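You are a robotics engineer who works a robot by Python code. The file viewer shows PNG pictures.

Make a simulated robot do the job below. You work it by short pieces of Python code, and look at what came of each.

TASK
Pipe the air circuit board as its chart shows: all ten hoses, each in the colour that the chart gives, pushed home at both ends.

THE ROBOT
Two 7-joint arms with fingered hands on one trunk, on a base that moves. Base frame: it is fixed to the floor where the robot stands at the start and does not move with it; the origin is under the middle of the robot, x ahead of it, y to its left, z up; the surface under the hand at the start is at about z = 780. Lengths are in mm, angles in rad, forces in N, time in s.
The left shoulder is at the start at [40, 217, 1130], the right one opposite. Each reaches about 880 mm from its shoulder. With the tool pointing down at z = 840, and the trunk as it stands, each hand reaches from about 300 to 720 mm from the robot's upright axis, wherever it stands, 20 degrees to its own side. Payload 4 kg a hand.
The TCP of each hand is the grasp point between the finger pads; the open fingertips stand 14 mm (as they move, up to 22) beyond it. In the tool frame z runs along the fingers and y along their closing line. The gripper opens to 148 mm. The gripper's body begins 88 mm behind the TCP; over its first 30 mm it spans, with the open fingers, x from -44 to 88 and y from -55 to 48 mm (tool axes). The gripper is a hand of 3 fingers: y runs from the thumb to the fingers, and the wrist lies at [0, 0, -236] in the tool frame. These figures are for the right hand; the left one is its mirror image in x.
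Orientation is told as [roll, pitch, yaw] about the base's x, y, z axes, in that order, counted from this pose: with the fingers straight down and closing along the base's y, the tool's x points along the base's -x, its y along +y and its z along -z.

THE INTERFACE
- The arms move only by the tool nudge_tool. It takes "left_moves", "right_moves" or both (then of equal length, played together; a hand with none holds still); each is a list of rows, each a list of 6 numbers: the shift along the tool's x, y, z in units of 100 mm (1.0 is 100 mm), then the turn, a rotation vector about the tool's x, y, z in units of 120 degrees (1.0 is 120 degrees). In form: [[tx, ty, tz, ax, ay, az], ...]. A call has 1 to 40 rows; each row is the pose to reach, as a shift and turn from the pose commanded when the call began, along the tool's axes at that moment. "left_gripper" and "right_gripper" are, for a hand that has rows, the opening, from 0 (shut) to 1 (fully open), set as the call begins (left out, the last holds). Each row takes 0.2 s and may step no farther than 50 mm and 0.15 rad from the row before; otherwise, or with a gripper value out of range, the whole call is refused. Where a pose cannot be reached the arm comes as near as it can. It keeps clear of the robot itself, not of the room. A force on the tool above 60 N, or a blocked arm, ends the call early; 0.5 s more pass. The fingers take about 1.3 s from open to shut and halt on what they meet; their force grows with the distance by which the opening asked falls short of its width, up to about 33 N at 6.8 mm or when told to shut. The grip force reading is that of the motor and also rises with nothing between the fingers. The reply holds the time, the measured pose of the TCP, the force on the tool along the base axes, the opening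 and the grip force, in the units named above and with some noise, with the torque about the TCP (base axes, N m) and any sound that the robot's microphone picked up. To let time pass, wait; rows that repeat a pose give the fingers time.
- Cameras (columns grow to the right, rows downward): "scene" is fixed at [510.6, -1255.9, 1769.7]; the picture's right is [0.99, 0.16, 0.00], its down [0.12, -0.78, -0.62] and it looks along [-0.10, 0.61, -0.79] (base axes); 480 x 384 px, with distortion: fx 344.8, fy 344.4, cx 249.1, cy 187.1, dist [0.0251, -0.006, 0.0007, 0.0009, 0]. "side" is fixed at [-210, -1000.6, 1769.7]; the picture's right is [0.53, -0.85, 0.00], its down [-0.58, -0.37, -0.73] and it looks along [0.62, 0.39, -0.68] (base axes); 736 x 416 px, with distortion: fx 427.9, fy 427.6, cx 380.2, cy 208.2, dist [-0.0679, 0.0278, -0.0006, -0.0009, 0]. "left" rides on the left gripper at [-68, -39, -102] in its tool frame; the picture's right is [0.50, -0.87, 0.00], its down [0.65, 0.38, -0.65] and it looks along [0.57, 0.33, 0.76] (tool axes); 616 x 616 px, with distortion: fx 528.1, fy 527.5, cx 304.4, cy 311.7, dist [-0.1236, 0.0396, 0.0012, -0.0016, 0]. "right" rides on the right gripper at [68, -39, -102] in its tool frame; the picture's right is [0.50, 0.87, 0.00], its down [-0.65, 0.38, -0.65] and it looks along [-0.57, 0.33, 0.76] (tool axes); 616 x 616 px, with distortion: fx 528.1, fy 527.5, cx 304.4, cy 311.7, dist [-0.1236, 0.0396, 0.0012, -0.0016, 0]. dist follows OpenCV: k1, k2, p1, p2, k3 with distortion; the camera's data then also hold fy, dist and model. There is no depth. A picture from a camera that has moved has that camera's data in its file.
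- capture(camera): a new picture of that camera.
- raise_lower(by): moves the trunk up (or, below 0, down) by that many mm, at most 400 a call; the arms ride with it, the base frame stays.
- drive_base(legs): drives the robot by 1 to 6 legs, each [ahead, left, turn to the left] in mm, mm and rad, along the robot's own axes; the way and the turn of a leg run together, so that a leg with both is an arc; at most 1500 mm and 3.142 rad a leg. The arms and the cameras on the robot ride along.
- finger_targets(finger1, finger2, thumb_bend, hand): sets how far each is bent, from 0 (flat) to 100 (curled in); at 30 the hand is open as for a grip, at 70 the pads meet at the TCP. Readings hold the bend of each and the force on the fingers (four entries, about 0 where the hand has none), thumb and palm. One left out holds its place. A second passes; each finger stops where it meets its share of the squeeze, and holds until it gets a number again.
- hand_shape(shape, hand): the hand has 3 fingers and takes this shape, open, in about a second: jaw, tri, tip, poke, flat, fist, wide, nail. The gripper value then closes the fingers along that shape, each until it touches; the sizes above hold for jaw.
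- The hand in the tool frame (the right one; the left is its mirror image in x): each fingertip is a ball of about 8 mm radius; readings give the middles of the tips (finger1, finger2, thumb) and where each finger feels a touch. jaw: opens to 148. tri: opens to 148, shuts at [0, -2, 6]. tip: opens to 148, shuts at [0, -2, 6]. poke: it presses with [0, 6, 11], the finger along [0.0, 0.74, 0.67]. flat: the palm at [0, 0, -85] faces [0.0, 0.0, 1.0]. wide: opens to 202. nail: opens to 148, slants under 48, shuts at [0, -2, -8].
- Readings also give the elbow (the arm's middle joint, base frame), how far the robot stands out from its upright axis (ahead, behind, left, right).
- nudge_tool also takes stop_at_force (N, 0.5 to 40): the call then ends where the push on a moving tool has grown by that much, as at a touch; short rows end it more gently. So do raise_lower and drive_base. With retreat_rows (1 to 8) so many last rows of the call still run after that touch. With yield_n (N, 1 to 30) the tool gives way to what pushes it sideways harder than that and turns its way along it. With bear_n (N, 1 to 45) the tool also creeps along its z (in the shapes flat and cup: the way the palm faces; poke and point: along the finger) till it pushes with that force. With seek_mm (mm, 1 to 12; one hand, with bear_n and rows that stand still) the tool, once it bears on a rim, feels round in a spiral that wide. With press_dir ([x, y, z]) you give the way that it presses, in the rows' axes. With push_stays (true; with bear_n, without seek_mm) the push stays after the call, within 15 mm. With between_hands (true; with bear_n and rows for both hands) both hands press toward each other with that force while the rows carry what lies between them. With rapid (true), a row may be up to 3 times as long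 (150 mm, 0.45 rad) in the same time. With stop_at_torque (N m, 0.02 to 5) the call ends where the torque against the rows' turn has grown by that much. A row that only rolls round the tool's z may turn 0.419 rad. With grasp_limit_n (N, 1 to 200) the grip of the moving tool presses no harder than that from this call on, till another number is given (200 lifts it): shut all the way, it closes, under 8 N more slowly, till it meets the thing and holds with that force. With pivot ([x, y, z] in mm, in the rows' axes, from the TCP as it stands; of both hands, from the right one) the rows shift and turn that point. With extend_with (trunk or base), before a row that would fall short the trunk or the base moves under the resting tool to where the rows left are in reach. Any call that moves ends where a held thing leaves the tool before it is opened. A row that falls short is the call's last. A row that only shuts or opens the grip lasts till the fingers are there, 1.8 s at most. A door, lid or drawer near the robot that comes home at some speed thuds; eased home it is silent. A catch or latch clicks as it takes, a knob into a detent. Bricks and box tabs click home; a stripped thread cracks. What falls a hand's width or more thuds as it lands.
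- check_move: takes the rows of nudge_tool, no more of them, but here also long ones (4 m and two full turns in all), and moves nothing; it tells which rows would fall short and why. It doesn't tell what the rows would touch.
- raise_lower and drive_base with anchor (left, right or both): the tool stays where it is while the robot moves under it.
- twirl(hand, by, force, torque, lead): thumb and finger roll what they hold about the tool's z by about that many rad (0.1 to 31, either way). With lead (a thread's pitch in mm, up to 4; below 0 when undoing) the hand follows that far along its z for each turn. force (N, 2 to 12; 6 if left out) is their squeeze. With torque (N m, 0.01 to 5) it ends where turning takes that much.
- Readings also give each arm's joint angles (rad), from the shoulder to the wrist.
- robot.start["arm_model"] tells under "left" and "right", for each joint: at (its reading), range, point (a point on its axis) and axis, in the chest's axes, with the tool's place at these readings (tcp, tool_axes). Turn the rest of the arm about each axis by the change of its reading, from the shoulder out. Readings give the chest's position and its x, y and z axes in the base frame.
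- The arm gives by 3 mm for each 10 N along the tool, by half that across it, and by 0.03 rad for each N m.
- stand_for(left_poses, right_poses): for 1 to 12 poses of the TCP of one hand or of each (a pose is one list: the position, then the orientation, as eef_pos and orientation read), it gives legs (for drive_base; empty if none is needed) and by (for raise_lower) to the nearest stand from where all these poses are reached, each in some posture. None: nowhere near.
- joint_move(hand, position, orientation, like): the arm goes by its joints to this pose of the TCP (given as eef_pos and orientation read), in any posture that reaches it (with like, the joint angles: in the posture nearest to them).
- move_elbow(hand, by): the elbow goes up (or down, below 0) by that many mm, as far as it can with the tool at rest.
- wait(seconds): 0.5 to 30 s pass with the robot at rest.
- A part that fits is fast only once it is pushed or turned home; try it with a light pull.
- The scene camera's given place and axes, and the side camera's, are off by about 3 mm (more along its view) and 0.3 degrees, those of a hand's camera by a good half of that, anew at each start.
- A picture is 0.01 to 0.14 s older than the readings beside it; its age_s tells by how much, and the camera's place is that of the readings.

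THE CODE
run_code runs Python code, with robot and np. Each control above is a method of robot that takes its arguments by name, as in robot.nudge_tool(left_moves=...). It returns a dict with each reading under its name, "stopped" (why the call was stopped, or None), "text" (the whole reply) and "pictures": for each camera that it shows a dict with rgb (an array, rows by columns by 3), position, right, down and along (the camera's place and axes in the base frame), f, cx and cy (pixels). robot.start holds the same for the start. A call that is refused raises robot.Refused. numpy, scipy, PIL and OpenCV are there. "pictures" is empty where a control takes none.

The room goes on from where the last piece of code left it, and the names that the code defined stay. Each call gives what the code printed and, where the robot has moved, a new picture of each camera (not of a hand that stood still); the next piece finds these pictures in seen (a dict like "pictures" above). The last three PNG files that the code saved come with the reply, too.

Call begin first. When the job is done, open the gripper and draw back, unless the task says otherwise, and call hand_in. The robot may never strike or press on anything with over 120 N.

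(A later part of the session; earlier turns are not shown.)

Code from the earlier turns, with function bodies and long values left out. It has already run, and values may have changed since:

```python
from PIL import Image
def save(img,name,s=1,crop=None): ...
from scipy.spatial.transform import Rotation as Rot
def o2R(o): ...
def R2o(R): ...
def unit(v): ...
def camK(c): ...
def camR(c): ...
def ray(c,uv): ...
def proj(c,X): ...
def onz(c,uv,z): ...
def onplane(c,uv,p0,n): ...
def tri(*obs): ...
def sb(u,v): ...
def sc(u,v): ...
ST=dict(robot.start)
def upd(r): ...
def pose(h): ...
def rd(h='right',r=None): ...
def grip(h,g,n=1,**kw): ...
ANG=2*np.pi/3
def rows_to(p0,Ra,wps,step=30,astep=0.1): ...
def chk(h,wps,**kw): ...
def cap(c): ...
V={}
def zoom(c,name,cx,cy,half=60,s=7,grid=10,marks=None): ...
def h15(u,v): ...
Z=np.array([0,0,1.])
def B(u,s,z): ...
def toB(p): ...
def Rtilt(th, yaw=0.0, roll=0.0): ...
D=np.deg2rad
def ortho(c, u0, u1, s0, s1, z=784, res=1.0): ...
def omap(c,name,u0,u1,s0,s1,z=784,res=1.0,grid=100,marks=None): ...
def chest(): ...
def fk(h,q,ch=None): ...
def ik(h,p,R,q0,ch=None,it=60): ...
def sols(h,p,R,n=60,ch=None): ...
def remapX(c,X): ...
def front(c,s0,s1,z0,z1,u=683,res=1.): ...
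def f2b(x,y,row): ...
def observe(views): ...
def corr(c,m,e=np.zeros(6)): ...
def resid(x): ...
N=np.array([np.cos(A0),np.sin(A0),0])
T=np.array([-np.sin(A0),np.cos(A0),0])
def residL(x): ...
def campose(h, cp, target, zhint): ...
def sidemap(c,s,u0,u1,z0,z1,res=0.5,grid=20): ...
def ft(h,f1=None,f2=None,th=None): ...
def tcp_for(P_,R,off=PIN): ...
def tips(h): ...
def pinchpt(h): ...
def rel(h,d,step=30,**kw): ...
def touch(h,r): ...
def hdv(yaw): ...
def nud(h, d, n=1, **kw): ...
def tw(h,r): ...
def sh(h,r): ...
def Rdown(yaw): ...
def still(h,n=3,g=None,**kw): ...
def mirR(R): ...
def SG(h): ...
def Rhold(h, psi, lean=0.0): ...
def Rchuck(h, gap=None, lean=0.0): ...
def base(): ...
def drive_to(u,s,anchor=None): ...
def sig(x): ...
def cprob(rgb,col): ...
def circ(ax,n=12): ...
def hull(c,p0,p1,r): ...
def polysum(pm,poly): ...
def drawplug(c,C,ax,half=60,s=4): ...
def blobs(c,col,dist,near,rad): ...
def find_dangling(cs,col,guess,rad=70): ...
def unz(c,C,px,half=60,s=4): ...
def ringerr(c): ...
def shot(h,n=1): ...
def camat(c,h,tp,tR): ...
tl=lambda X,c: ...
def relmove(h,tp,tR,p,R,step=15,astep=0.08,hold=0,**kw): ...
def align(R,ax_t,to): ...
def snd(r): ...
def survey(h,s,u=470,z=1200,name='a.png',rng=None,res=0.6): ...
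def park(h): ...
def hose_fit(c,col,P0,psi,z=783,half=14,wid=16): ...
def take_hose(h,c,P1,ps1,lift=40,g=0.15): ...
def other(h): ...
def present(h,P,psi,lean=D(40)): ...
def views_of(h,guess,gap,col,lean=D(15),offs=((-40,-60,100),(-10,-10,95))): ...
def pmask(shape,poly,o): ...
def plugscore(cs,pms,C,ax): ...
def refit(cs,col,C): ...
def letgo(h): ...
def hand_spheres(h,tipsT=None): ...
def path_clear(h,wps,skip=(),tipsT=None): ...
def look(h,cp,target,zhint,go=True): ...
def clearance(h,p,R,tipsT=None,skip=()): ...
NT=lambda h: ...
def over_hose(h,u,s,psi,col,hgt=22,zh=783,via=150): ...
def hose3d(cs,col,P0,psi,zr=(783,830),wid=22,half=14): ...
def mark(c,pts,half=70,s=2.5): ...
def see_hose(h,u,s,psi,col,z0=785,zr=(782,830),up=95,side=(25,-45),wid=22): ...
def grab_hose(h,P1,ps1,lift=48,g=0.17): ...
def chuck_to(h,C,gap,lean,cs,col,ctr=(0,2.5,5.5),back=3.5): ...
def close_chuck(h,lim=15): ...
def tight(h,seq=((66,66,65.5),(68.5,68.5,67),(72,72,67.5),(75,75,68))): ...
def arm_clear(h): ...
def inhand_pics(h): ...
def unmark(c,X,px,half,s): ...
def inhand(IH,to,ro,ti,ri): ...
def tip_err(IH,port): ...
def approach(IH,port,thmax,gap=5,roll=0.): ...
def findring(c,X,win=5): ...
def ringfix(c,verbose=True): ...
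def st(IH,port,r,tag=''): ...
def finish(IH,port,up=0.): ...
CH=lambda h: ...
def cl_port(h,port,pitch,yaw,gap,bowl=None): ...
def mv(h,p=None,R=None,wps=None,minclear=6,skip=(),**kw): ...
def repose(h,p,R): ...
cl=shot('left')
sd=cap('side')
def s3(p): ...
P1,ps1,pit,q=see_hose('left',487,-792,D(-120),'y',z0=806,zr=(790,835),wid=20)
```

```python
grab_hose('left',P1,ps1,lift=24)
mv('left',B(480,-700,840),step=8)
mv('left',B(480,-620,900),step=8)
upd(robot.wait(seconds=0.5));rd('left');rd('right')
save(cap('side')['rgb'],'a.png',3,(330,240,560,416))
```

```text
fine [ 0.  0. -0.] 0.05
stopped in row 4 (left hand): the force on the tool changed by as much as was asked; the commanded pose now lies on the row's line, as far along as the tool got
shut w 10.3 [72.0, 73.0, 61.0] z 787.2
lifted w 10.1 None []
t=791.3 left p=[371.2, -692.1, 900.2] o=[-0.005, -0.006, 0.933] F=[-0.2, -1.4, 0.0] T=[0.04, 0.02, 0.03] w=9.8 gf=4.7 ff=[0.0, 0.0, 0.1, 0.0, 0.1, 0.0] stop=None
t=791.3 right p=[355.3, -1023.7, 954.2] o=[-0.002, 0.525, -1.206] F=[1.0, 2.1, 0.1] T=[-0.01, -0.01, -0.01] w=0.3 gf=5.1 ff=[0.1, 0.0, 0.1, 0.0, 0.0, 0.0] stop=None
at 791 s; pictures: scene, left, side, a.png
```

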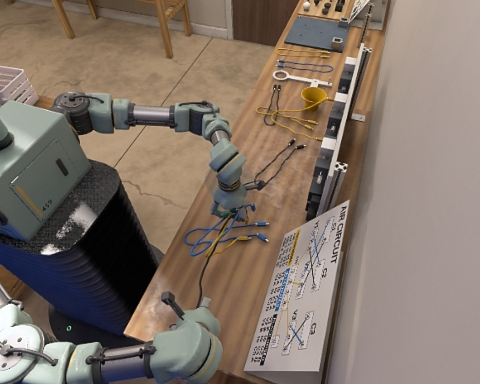

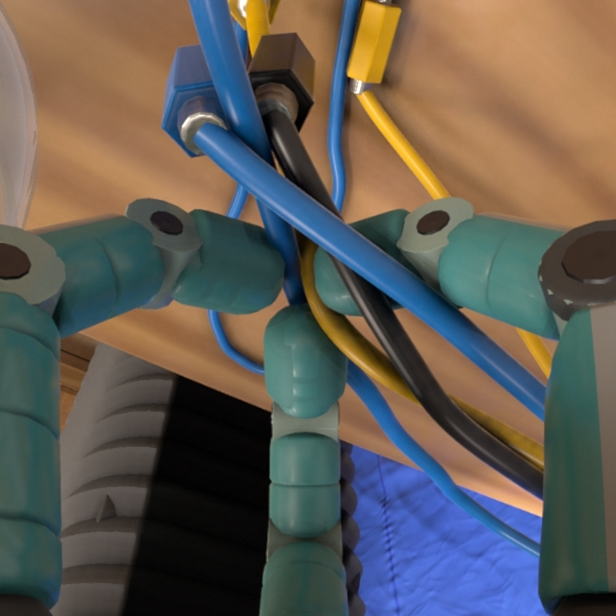

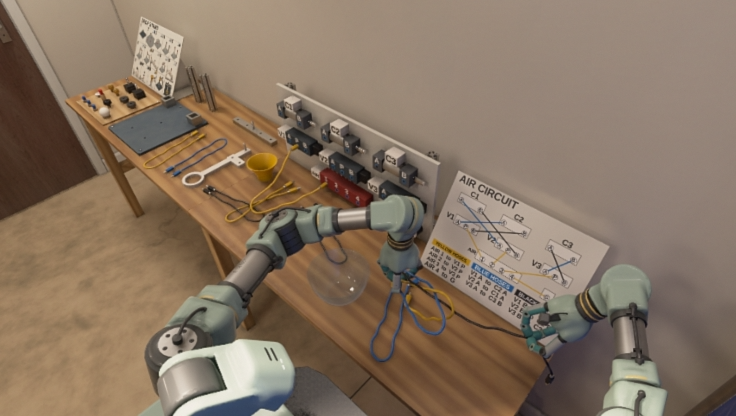

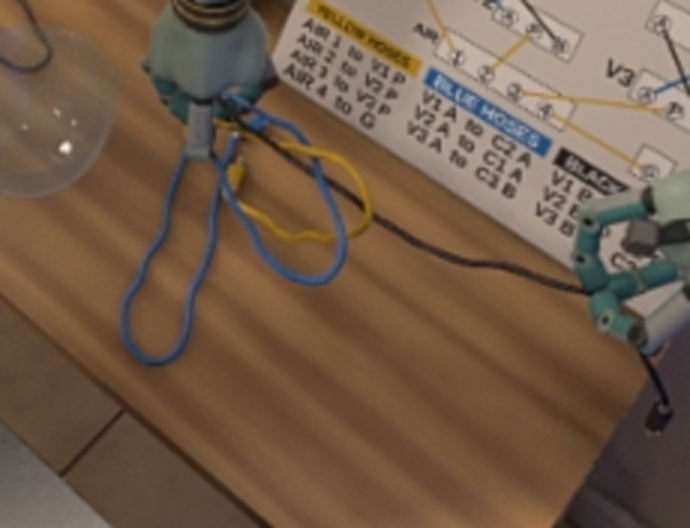

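```python
def mv2(pl,Rl,pr,Rr,n,**kw):
    a={}
    for h,p,R in (('left',pl,Rl),('right',pr,Rr)):
        p0,Ra=pose(h);R=Ra if R is None else R
        w=path_clear(h,[(p,R)],skip=('hand',));assert w[1]>3,w
        rv=Rot.from_matrix(Ra.T@R).as_rotvec();d=Ra.T@(p-p0)
        a[h+'_moves']=[[float(v) for v in np.r_[d/100,rv/ANG]*(i+1)/n] for i in range(n)]
    t=robot.check_move(**a)['text'].split('\n')[0];assert 'every row' in t,t
    return upd(robot.nudge_tool(**a,**kw))
r=mv2(B(490,-730,850),None,B(520,-1045,900),None,14);print(r['stopped'])
r=mv2(B(490,-735,800),None,B(520,-1055,850),None,10);print(r['stopped'])
grip('left',0.45,6)
rel('left',45*Z,step=8,minclear=0)
upd(robot.wait(seconds=0.5));rd('left');rd('right')
save(cap('side')['rgb'],'a.png',3,(330,240,560,416))
```

```text
None
None
t=804.6 left p=[362.1, -806.4, 844.8] o=[-0.005, -0.006, 0.933] F=[-0.2, -0.5, -0.3] T=[0.04, -0.02, -0.01] w=66.4 gf=0.2 ff=[0.0, 0.1, 0.0, 0.1, 0.1, 0.2] stop=None
t=804.6 right p=[337.4, -1127.4, 851.0] o=[-0.002, 0.525, -1.206] F=[0.1, -0.1, -1.3] T=[0.01, 0.01, -0.01] w=0.3 gf=4.9 ff=[0.0, 0.1, 0.0, 0.1, 0.1, 0.1] stop=None
at 805 s; pictures: scene, right, left, side, a.png
```

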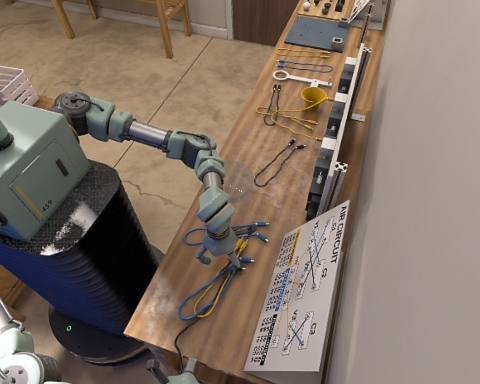

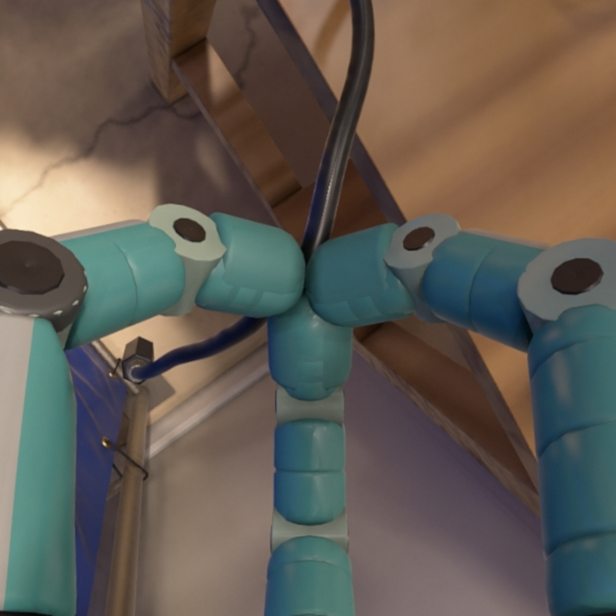

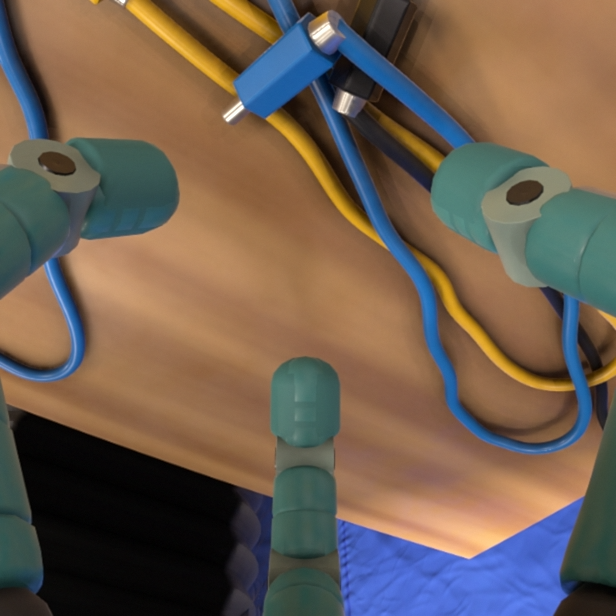

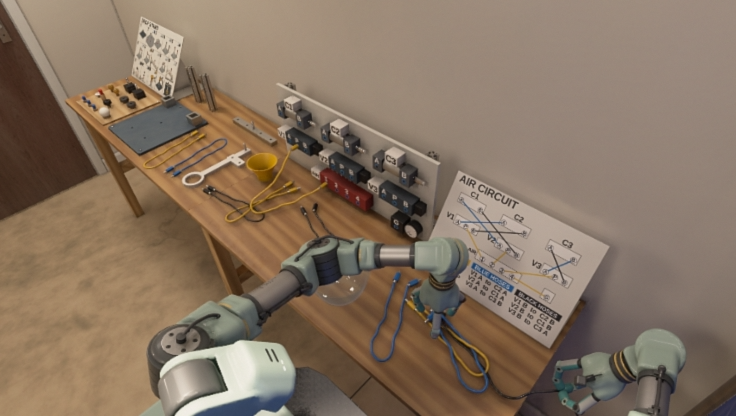

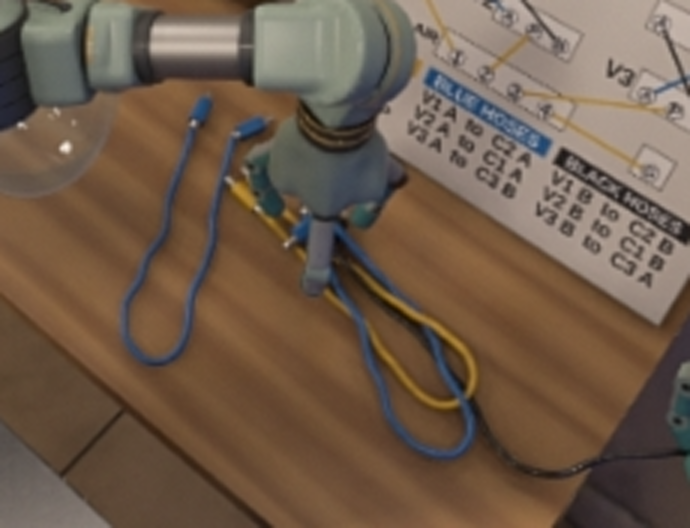

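```python
rel('left',120*Z-10*N+40*T,minclear=0)
grip('left',1.0)
mv('right',B(490,-1150,850),step=8)
cl=shot('left')
Image.fromarray(np.hstack([omap(cl,None,300,660,-1010,-600,z=786,res=0.7,grid=50),omap(cap('side'),None,300,660,-1010,-600,z=786,res=0.7,grid=50)])).save('a.png')
```

```text
at 811 s; pictures: scene, right, left, side, a.png
```

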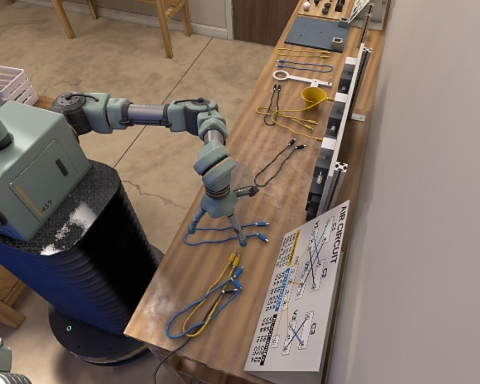

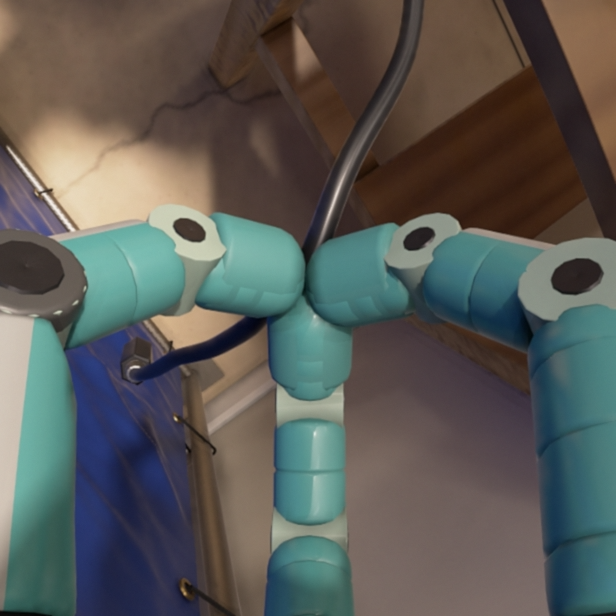

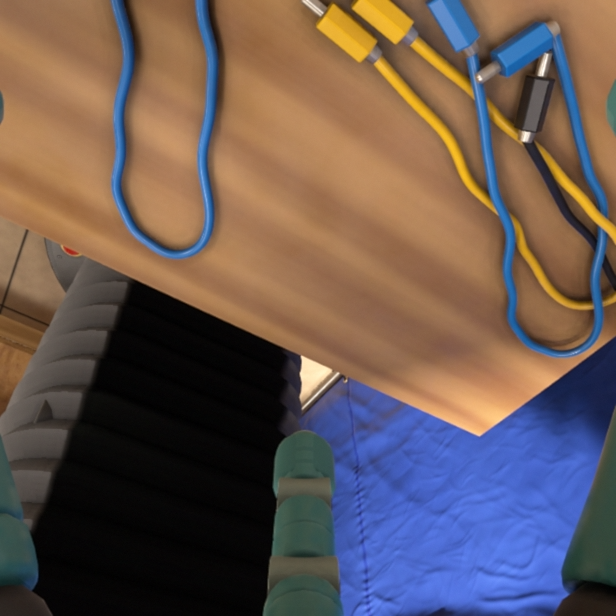

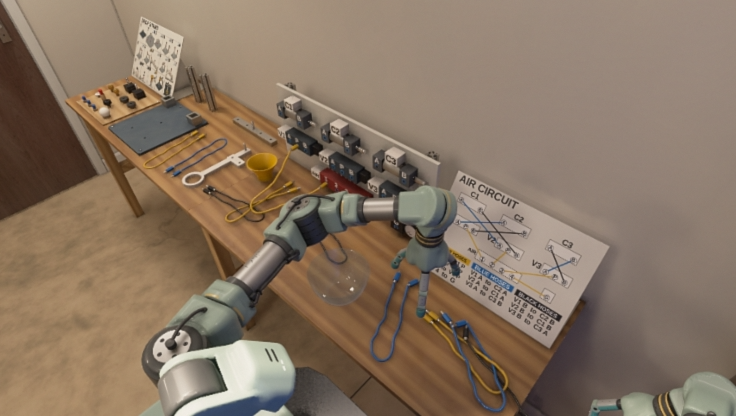

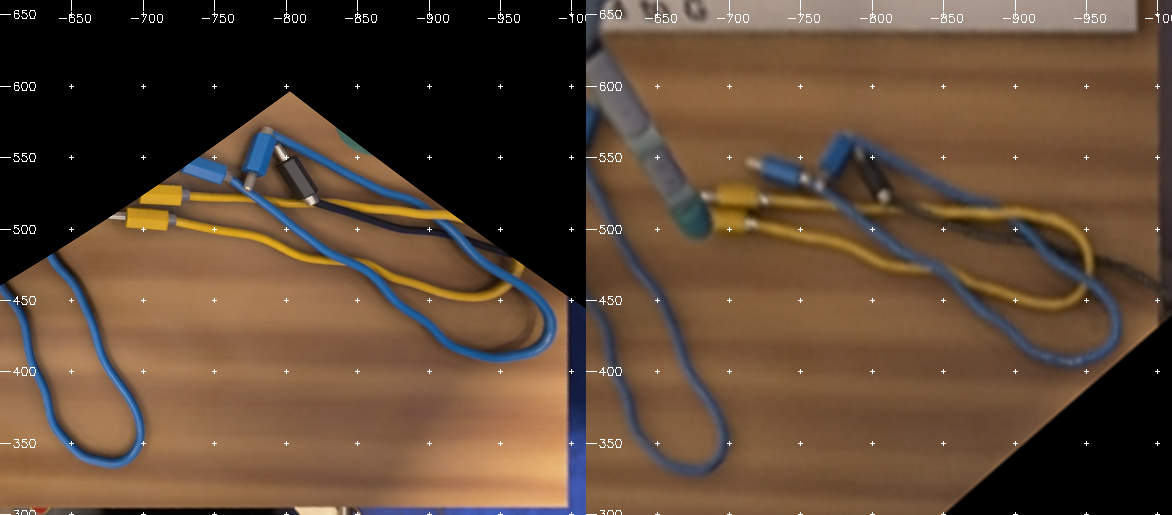

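```python
upd(robot.hand_shape(shape='tri',hand='left'));grip('left',0.0,3,grasp_limit_n=10)
Rg=Rhold('left',D(-110))
mv('left',tcp_for(B(473,-850,840),Rg,np.array([0,0,14.])),Rg,hold=1)
r=nud('left',-56*Z,19,stop_at_force=3);print(r['stopped'],toB(pose('left')[0]),ST['left_ft_force'])
if ST['left_ft_force'][2]<2.5: r=nud('left',-1.0*Z,1);print(ST['left_ft_force'])
mv('right',B(500,-1230,900),step=8)
rd('right');rd('left')
Image.fromarray(np.hstack([omap(cap(k),None,300,660,-1050,-640,z=786,res=0.7,grid=50) for k in ('scene','side')])).save('a.png')
```

```text
stopped in row 19 (left hand): the force on the tool changed by as much as was asked; the commanded pose now lies on the row's line, as far along as the tool got [ 471.485 -850.304  805.4  ] [-0.3, -0.7, 0.7]
[-1.5, 1.0, 2.9]
Traceback (most recent call last):
  File "code95", line 7, in <module>
    mv('right',B(500,-1230,900),step=8)
    ~~^^^^^^^^^^^^^^^^^^^^^^^^^^^^^^^^^
  File "code83", line 9, in mv
    assert 'every row' in t,t
           ^^^^^^^^^^^^^^^^
AssertionError: right hand would fall short: row 2, 3 (row 2: the arm is stretched; short by 18.0 mm and 0.0 rad; no clear posture reaches the last pose from here; it does with the base 100.0 mm ahead and 0.0 to the left; it does with the tool turned by [-0.227, -0.436, -0.192] rad about the base axes; with extend_with the robot looks for a place from which the rows are in reach)
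at 824 s; pictures: scene, left, side
```

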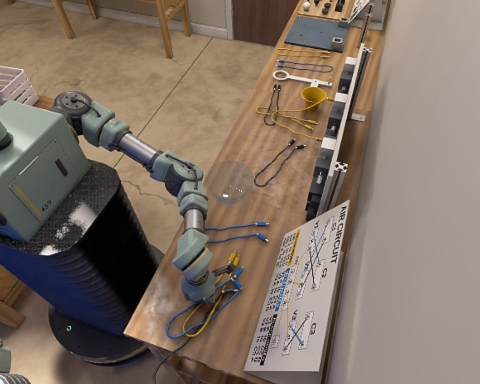

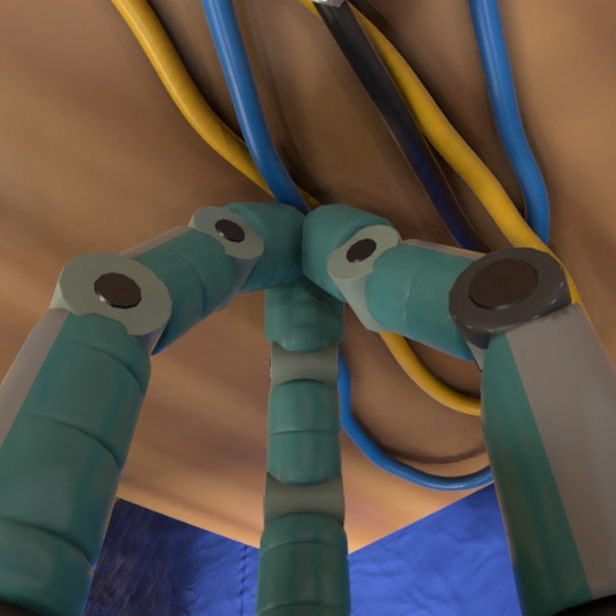

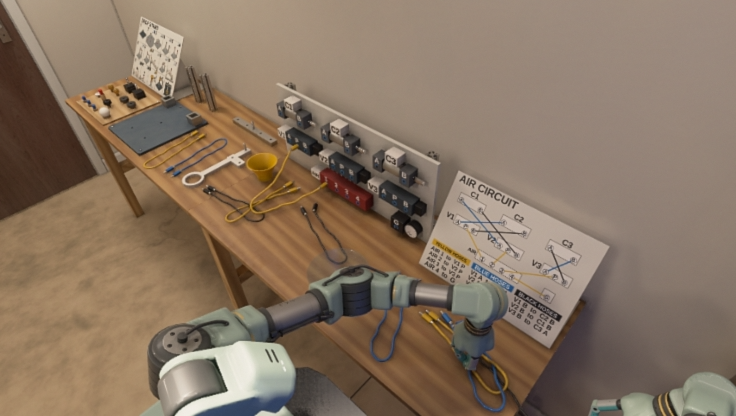

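```python
mv('right',B(470,-1230,890),Rhold('right',D(-80),D(10)),step=8,astep=0.05)
rd('right')
mv('right',B(450,-1300,930),Rhold('right',D(-85),D(25)),step=8,astep=0.05)
rd('right');rd('left')
Image.fromarray(np.hstack([omap(cap(k),None,300,660,-1050,-640,z=786,res=0.7,grid=50) for k in ('scene','side')])).save('a.png')
```

```text
MV right stopped: None err 4.5 0.005 at [  260.  -1286.5   890.7]
t=828.0 right p=[260.0, -1286.5, 890.7] o=[-0.002, -0.175, -1.558] F=[0.3, 0.8, -0.3] T=[0.05, -0.01, 0.02] w=0.3 gf=5.0 ff=[0.0, 0.1, 0.0, 0.0, 0.0, 0.0] stop=None
MV right stopped: stopped in row 5 (right hand): the arm was blocked (forearm on something outside); the commanded pose is now the measured one err 73.9 0.213 at [  255.  -1296.4   896.6]
t=829.3 right p=[255.0, -1296.4, 896.6] o=[-0.006, -0.236, -1.575] F=[0.1, 0.5, -0.7] T=[0.04, -0.03, 0.01] w=0.3 gf=5.5 ff=[0.0, 0.1, 0.1, 0.1, 0.0, 0.0] stop=stopped in row 5 (right hand): the arm was blocked (forearm on something outside); the commanded pose is now the measured one
t=829.3 left p=[325.3, -913.5, 804.4] o=[0.005, 0.017, 1.054] F=[0.7, -0.4, 1.1] T=[-0.04, 0.05, 0.01] w=0.4 gf=10.1 ff=[0.0, 0.0, 0.1, 0.1, 0.0, 0.1] stop=stopped in row 5 (right hand): the arm was blocked (forearm on something outside); the commanded pose is now the measured one
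at 830 s; hardest press of base, trunk or arm so far: 64 N; pictures: scene, right, left, side, a.png
```

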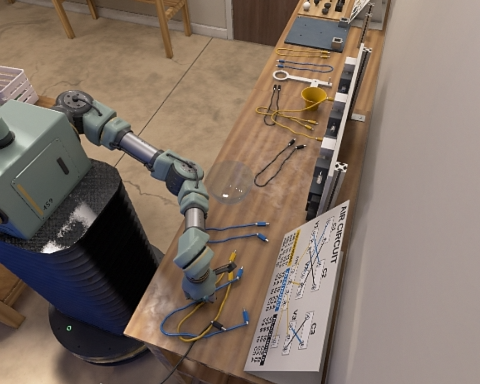

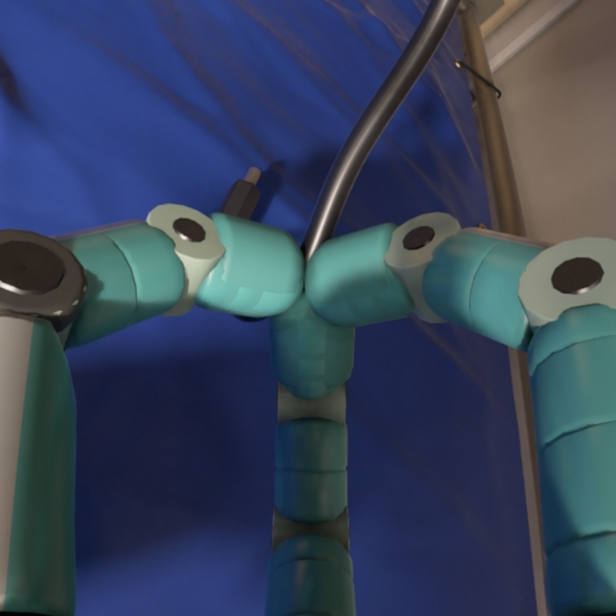

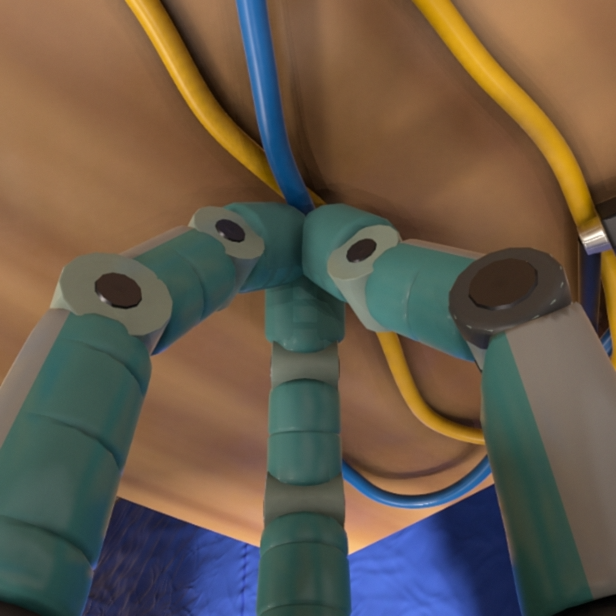

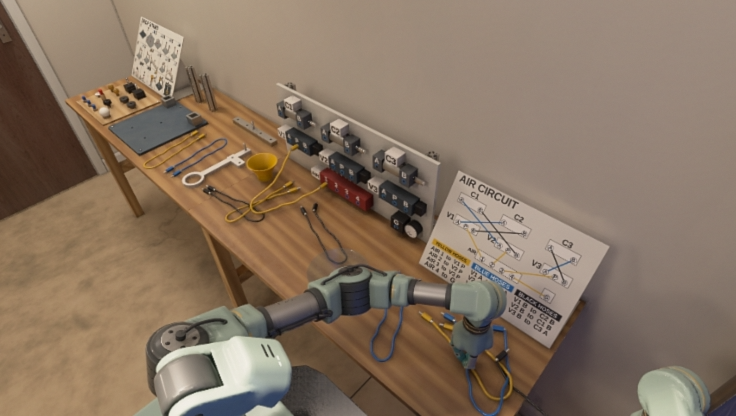

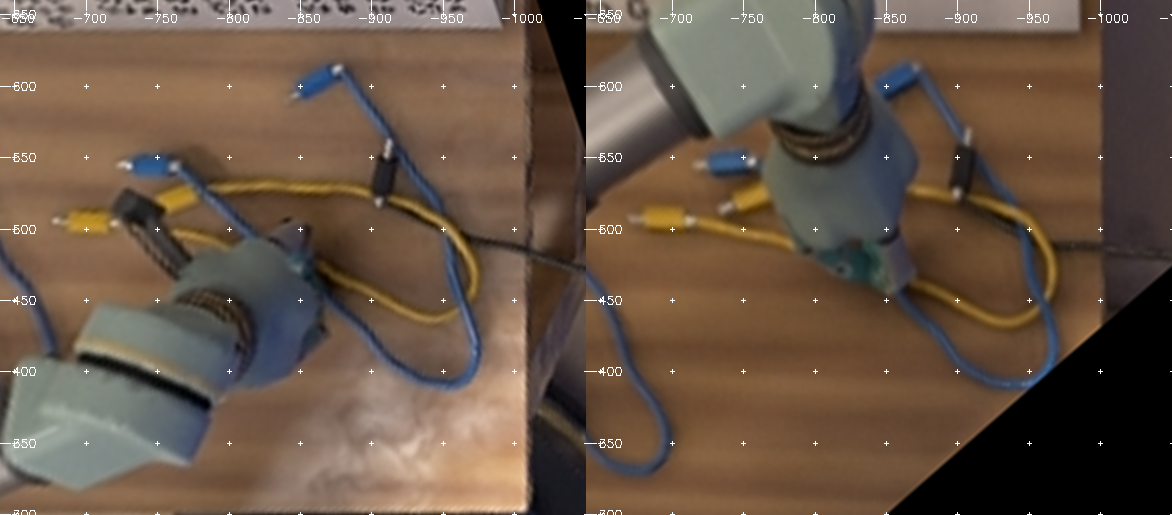

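```python
print(toB(ST['right_elbow']),ST['right_joint angles'],ST['stands out'],base())
c=V['hand']
for px in [(296,246),(417,246),(537,246),(416,226)]: o,d=ray(c,px);print(toB(o),toB(d))
cr=shot('right');print(toB(cr['position']))
for px in [(458,62),(497,92),(480,228),(510,200)]: print(px,toB(ray(cr,px)[1]))
for z in (0,): print(toB(onz(cr,(470,15),0)))
```

```text
[  192.838 -1293.124  1124.2  ] [1.6, 1.009, -1.576, 1.513, 2.053, -2.049, 1.007] [619.0, 276.0, 280.0, 571.0] (array([ -64.011, -781.018]), np.float64(-0.013454197227122794))
[ 449.967   27.895 1010.192] [ 0.185 -0.982 -0.048]
[ 449.967   27.895 1010.192] [ 0.183 -0.967  0.177]
[ 449.967   27.895 1010.192] [ 0.173 -0.908  0.38 ]
[ 449.967   27.895 1010.192] [ 0.219 -0.96   0.175]
[  414.55  -1156.05    978.786]
(458, 62) [ 0.386 -0.24  -0.891]
(497, 92) [ 0.462 -0.221 -0.859]
(480, 228) [ 0.585 -0.368 -0.723]
(510, 200) [ 0.588 -0.303 -0.75 ]
[  786.77  -1348.299    -0.   ]
at 830 s; hardest press of base, trunk or arm so far: 64 N; pictures: none, as the robot has not moved
```

```python
r=upd(robot.move_elbow(hand='right',by=-170));print(r['stopped'],toB(ST['right_elbow']),ST['stands out'])
r=mv('right',B(480,-1190,980),Rhold('right',D(-70),D(10)),step=8,astep=0.05);print(toB(ST['right_elbow']),ST['stands out'])
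r=mv('right',B(490,-1150,1080),Rhold('right',D(-60),D(10)),step=8,astep=0.05);print(toB(ST['right_elbow']),ST['stands out'],ST['right_joint angles'])
rd('right');rd('left')
save(cap('side')['rgb'],'a.png',2.5,(400,240,680,416))
```

```text
stopped (right hand): the arm was blocked (forearm on something outside); the commanded pose is now the measured one [  198.589 -1290.535  1122.2  ] [618.0, 276.0, 278.0, 572.0]
[  217.484 -1271.439  1162.5  ] [619.0, 276.0, 276.0, 557.0]
[  227.842 -1236.539  1228.8  ] [619.0, 276.0, 276.0, 525.0] [2.0, 0.787, -1.632, 1.367, 2.543, -2.395, 0.925]
t=837.1 right p=[291.6, -1215.8, 1080.7] o=[-0.003, -0.174, -1.215] F=[0.3, 0.3, -0.3] T=[-0.02, -0.04, -0.01] w=0.3 gf=5.4 ff=[0.0, 0.0, 0.1, 0.0, 0.0, 0.0] stop=None
t=837.1 left p=[325.0, -915.8, 804.5] o=[0.005, 0.011, 1.052] F=[0.6, -0.3, 0.3] T=[-0.03, 0.02, 0.02] w=0.4 gf=10.0 ff=[0.0, 0.0, 0.0, 0.1, 0.1, 0.0] stop=None
at 837 s; hardest press of base, trunk or arm so far: 64 N; pictures: scene, right, side, a.png
```

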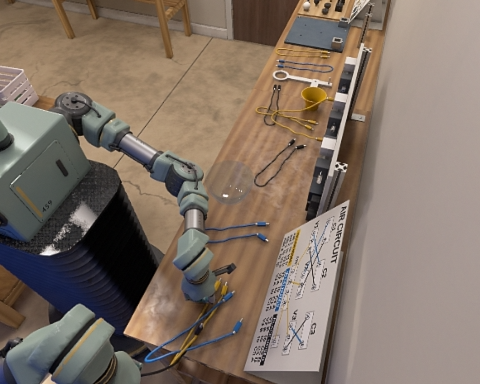

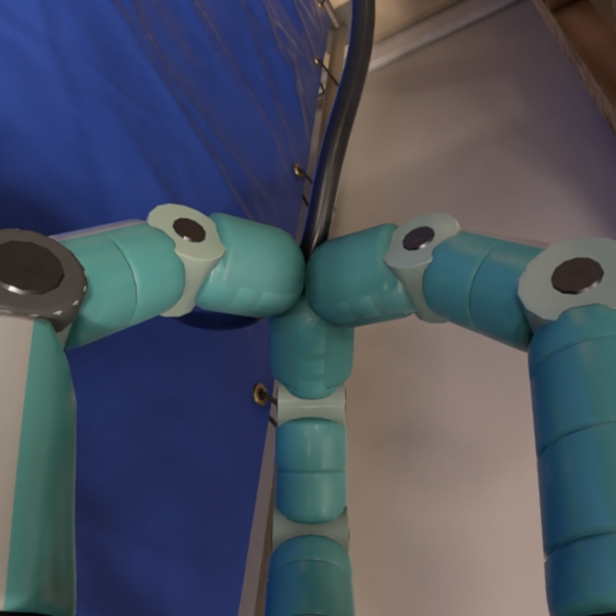

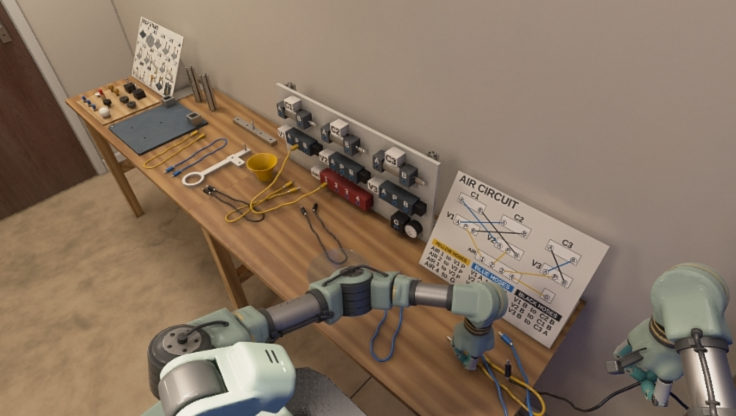

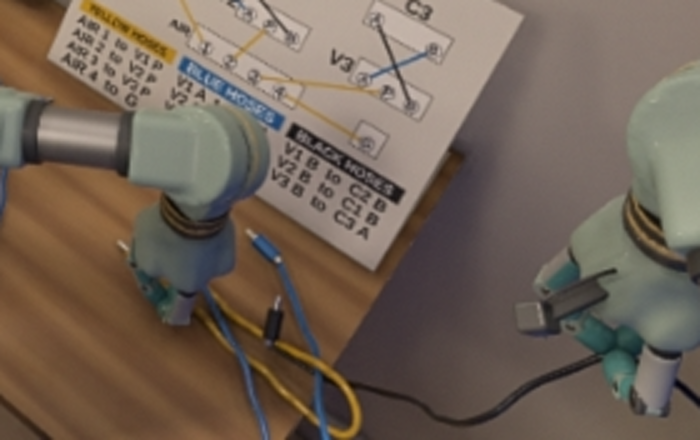

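```python
cl=cap('left');cr=cap('right');csd=cap('side');csc=cap('scene')
save(np.hstack([cl['rgb'],cr['rgb']]),'a.png',1.4)
save(csd['rgb'],'b.png',2)
save(csc['rgb'],'c.png',2.5)
for h in ('left','right'): print(h,toB(pose(h)[0]).round(1),toB(ST[h+'_elbow']).round() if h+'_elbow' in ST else None)
```

```text
left [ 472.3 -849.3  804.5] [ 331. -606. 1002.]
right [  489.1 -1150.6  1080.7] [  228. -1237.  1229.]
at 839 s; hardest press of base, trunk or arm so far: 64 N; pictures: a.png, b.png, c.png
```

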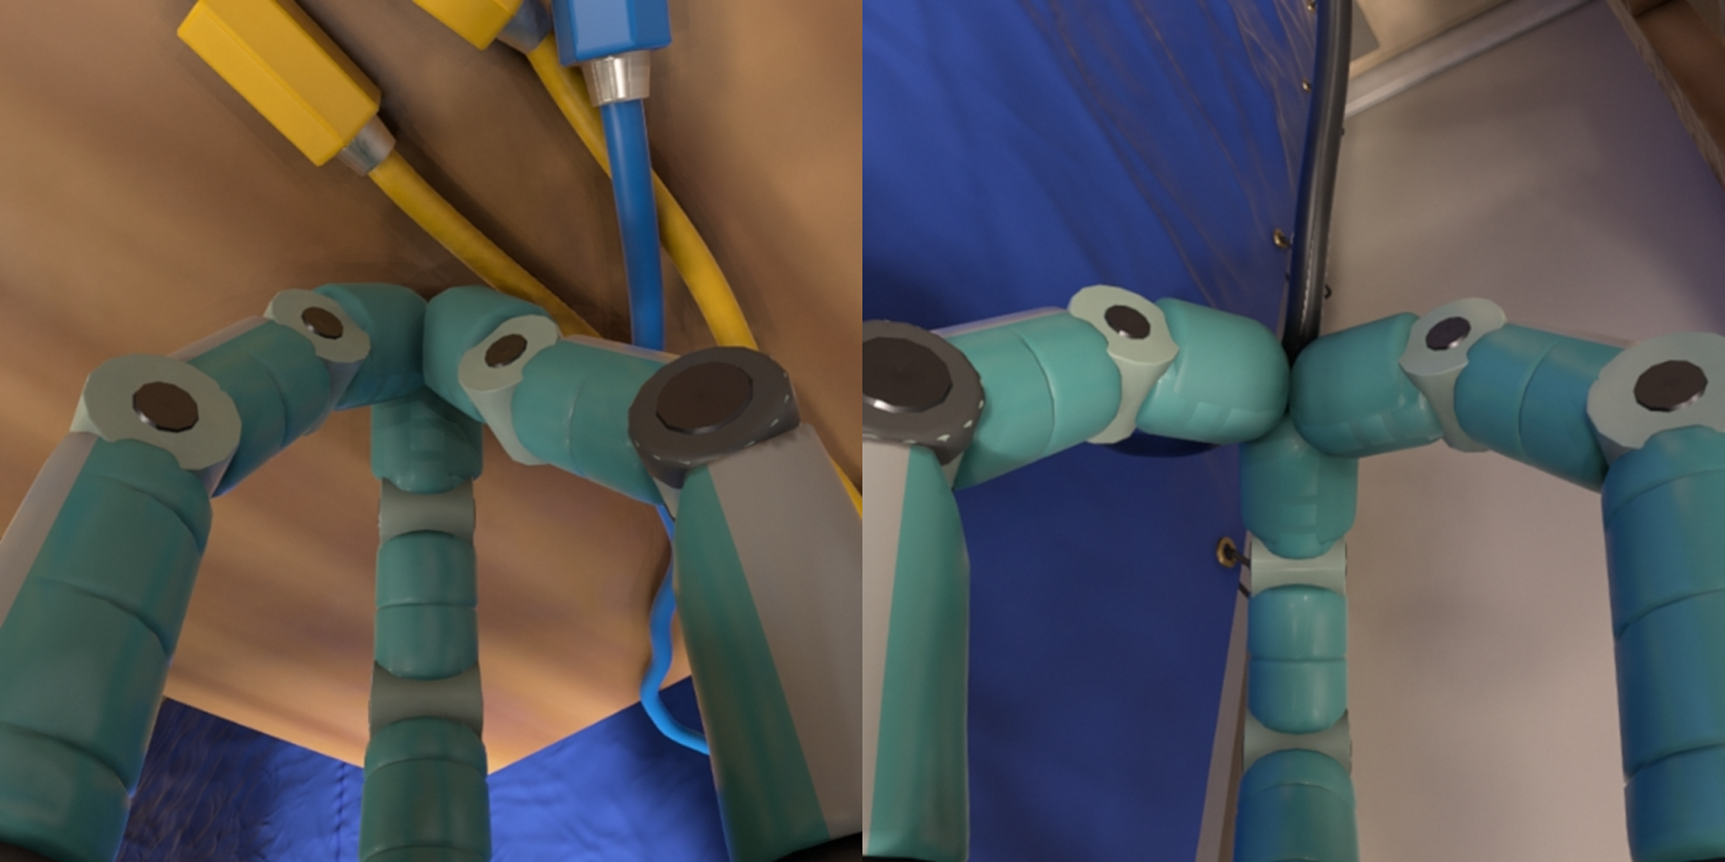

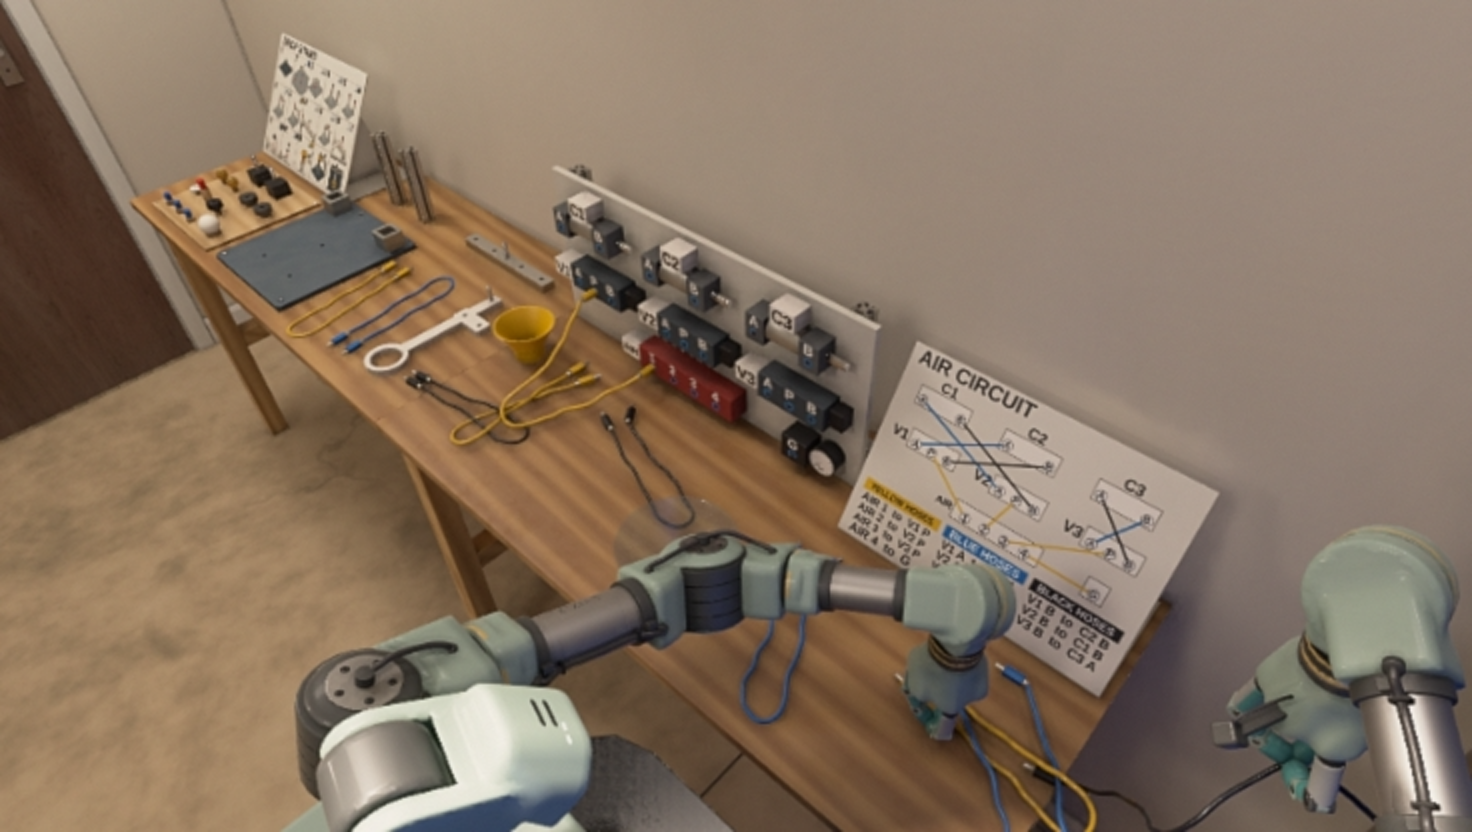

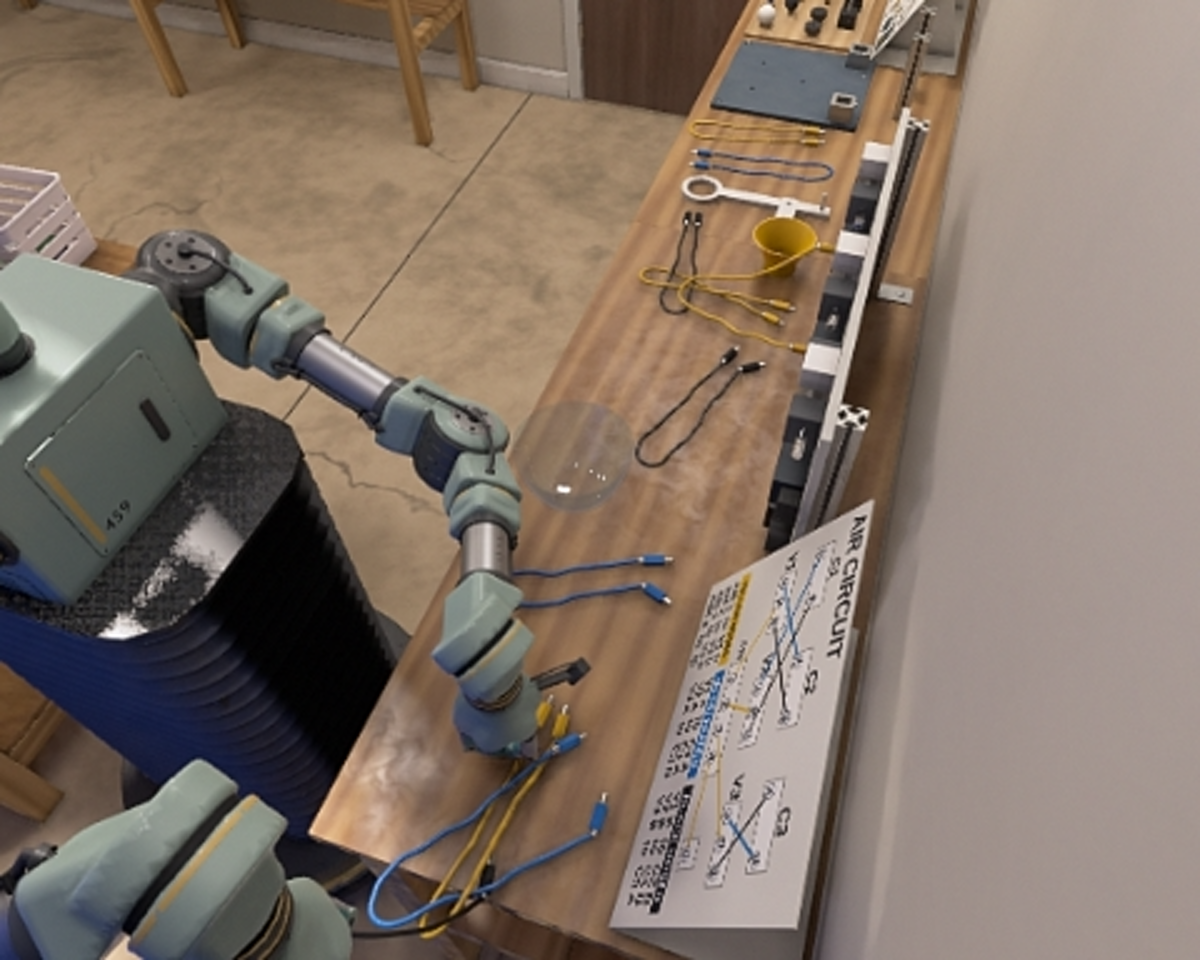

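```python
def avgcap(cn,n=4):
    cs=[cap(cn) for _ in range(n)]
    c=dict(cs[-1]);c['rgb']=np.mean([x['rgb'].astype(float) for x in cs],0).astype(np.uint8);return c
csd=avgcap('side');csc=avgcap('scene')
save(csd['rgb'],'b.png',6,crop=(440,310,680,416))
save(csc['rgb'],'c.png',9,crop=(125,265,265,384))
```

```text
at 839 s; hardest press of base, trunk or arm so far: 64 N; pictures: b.png, c.png
```

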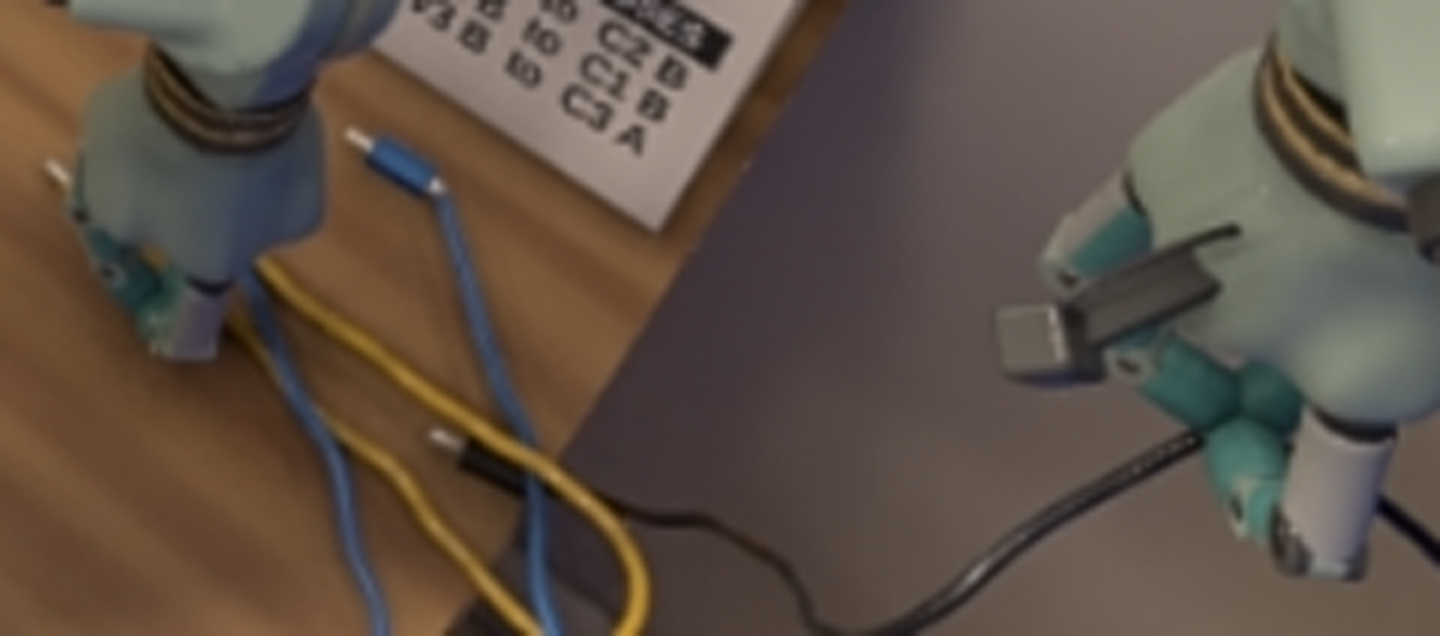

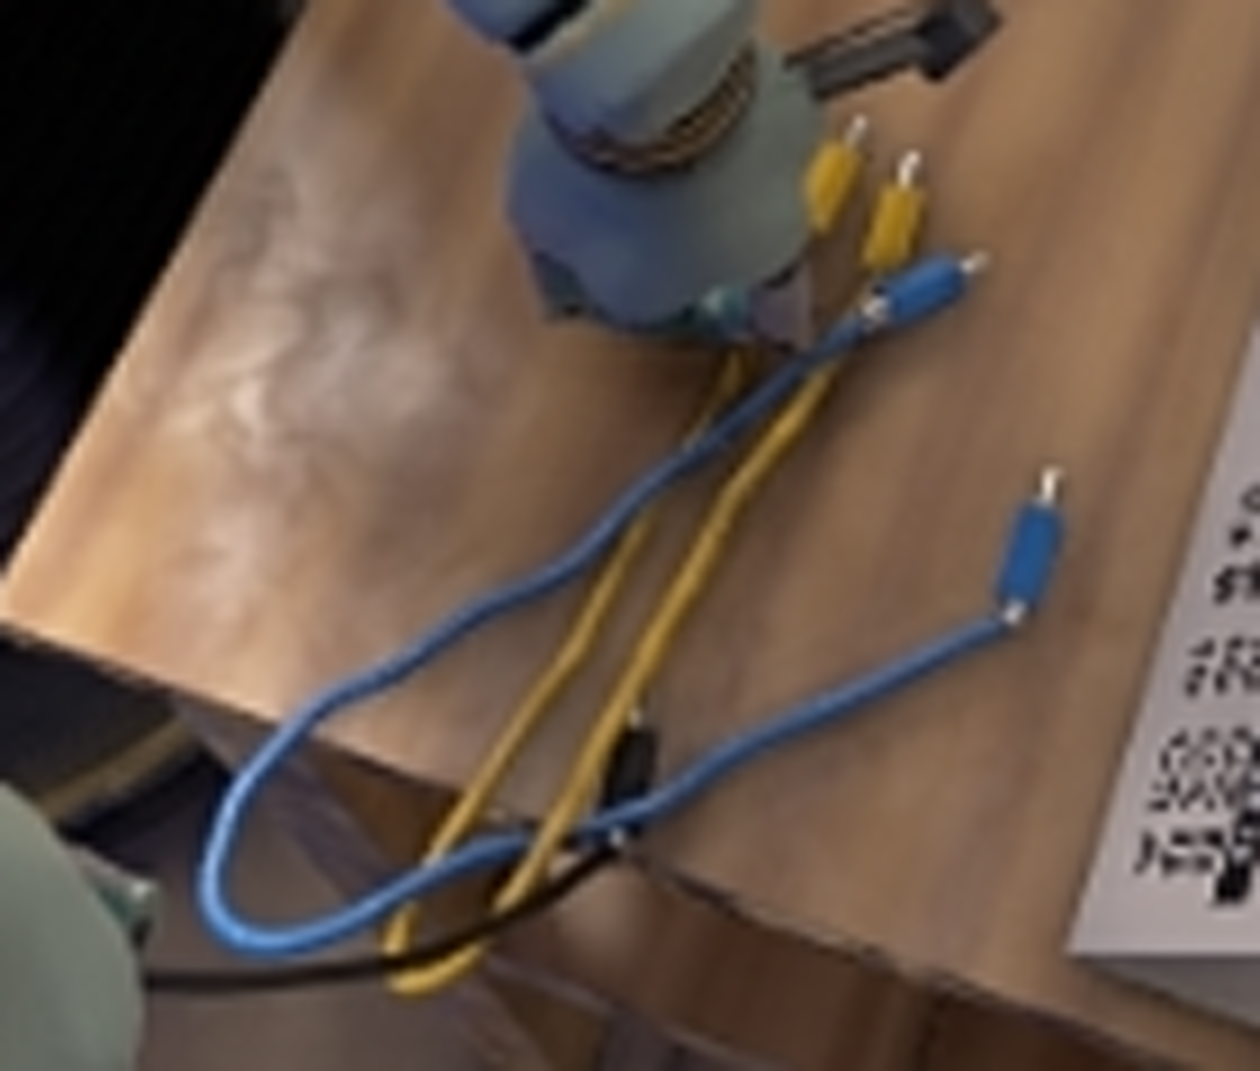

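```python
p,R=pose('left')
mv('left',p+110*Z,R,step=15)
upd(robot.hand_shape(shape='nail',hand='left'))
p,R=campose('left',B(480,-850,1090),B(490,-900,780),unit(N*0.3-T))
print(toB(p),chk('left',[(p,R)]).split('\n')[0],path_clear('left',[(p,R)]))
for psi in (20,40,60,-120,-140):
    Rg=Rhold('left',D(psi));print(psi,chk('left',[(B(470,-890,900),Rg),(B(470,-890,790),Rg)]).split('\n')[0][:150])
```

```text
[ 486.235 -877.659  964.214] left hand would fall short: row 12, 13, 14, 15 (row 12: joint 7 at its end (1 is at the shoulder); short by 4.0 mm and 0.14 rad; another posture of the arm reaches the last pose; with extend_with the robot looks for a place from which the rows are in reach) ('table', 106.9)
20 every row is in reach
40 every row is in reach
60 every row is in reach
-120 every row is in reach
-140 every row is in reach
at 842 s; hardest press of base, trunk or arm so far: 64 N; pictures: scene, left, side
```

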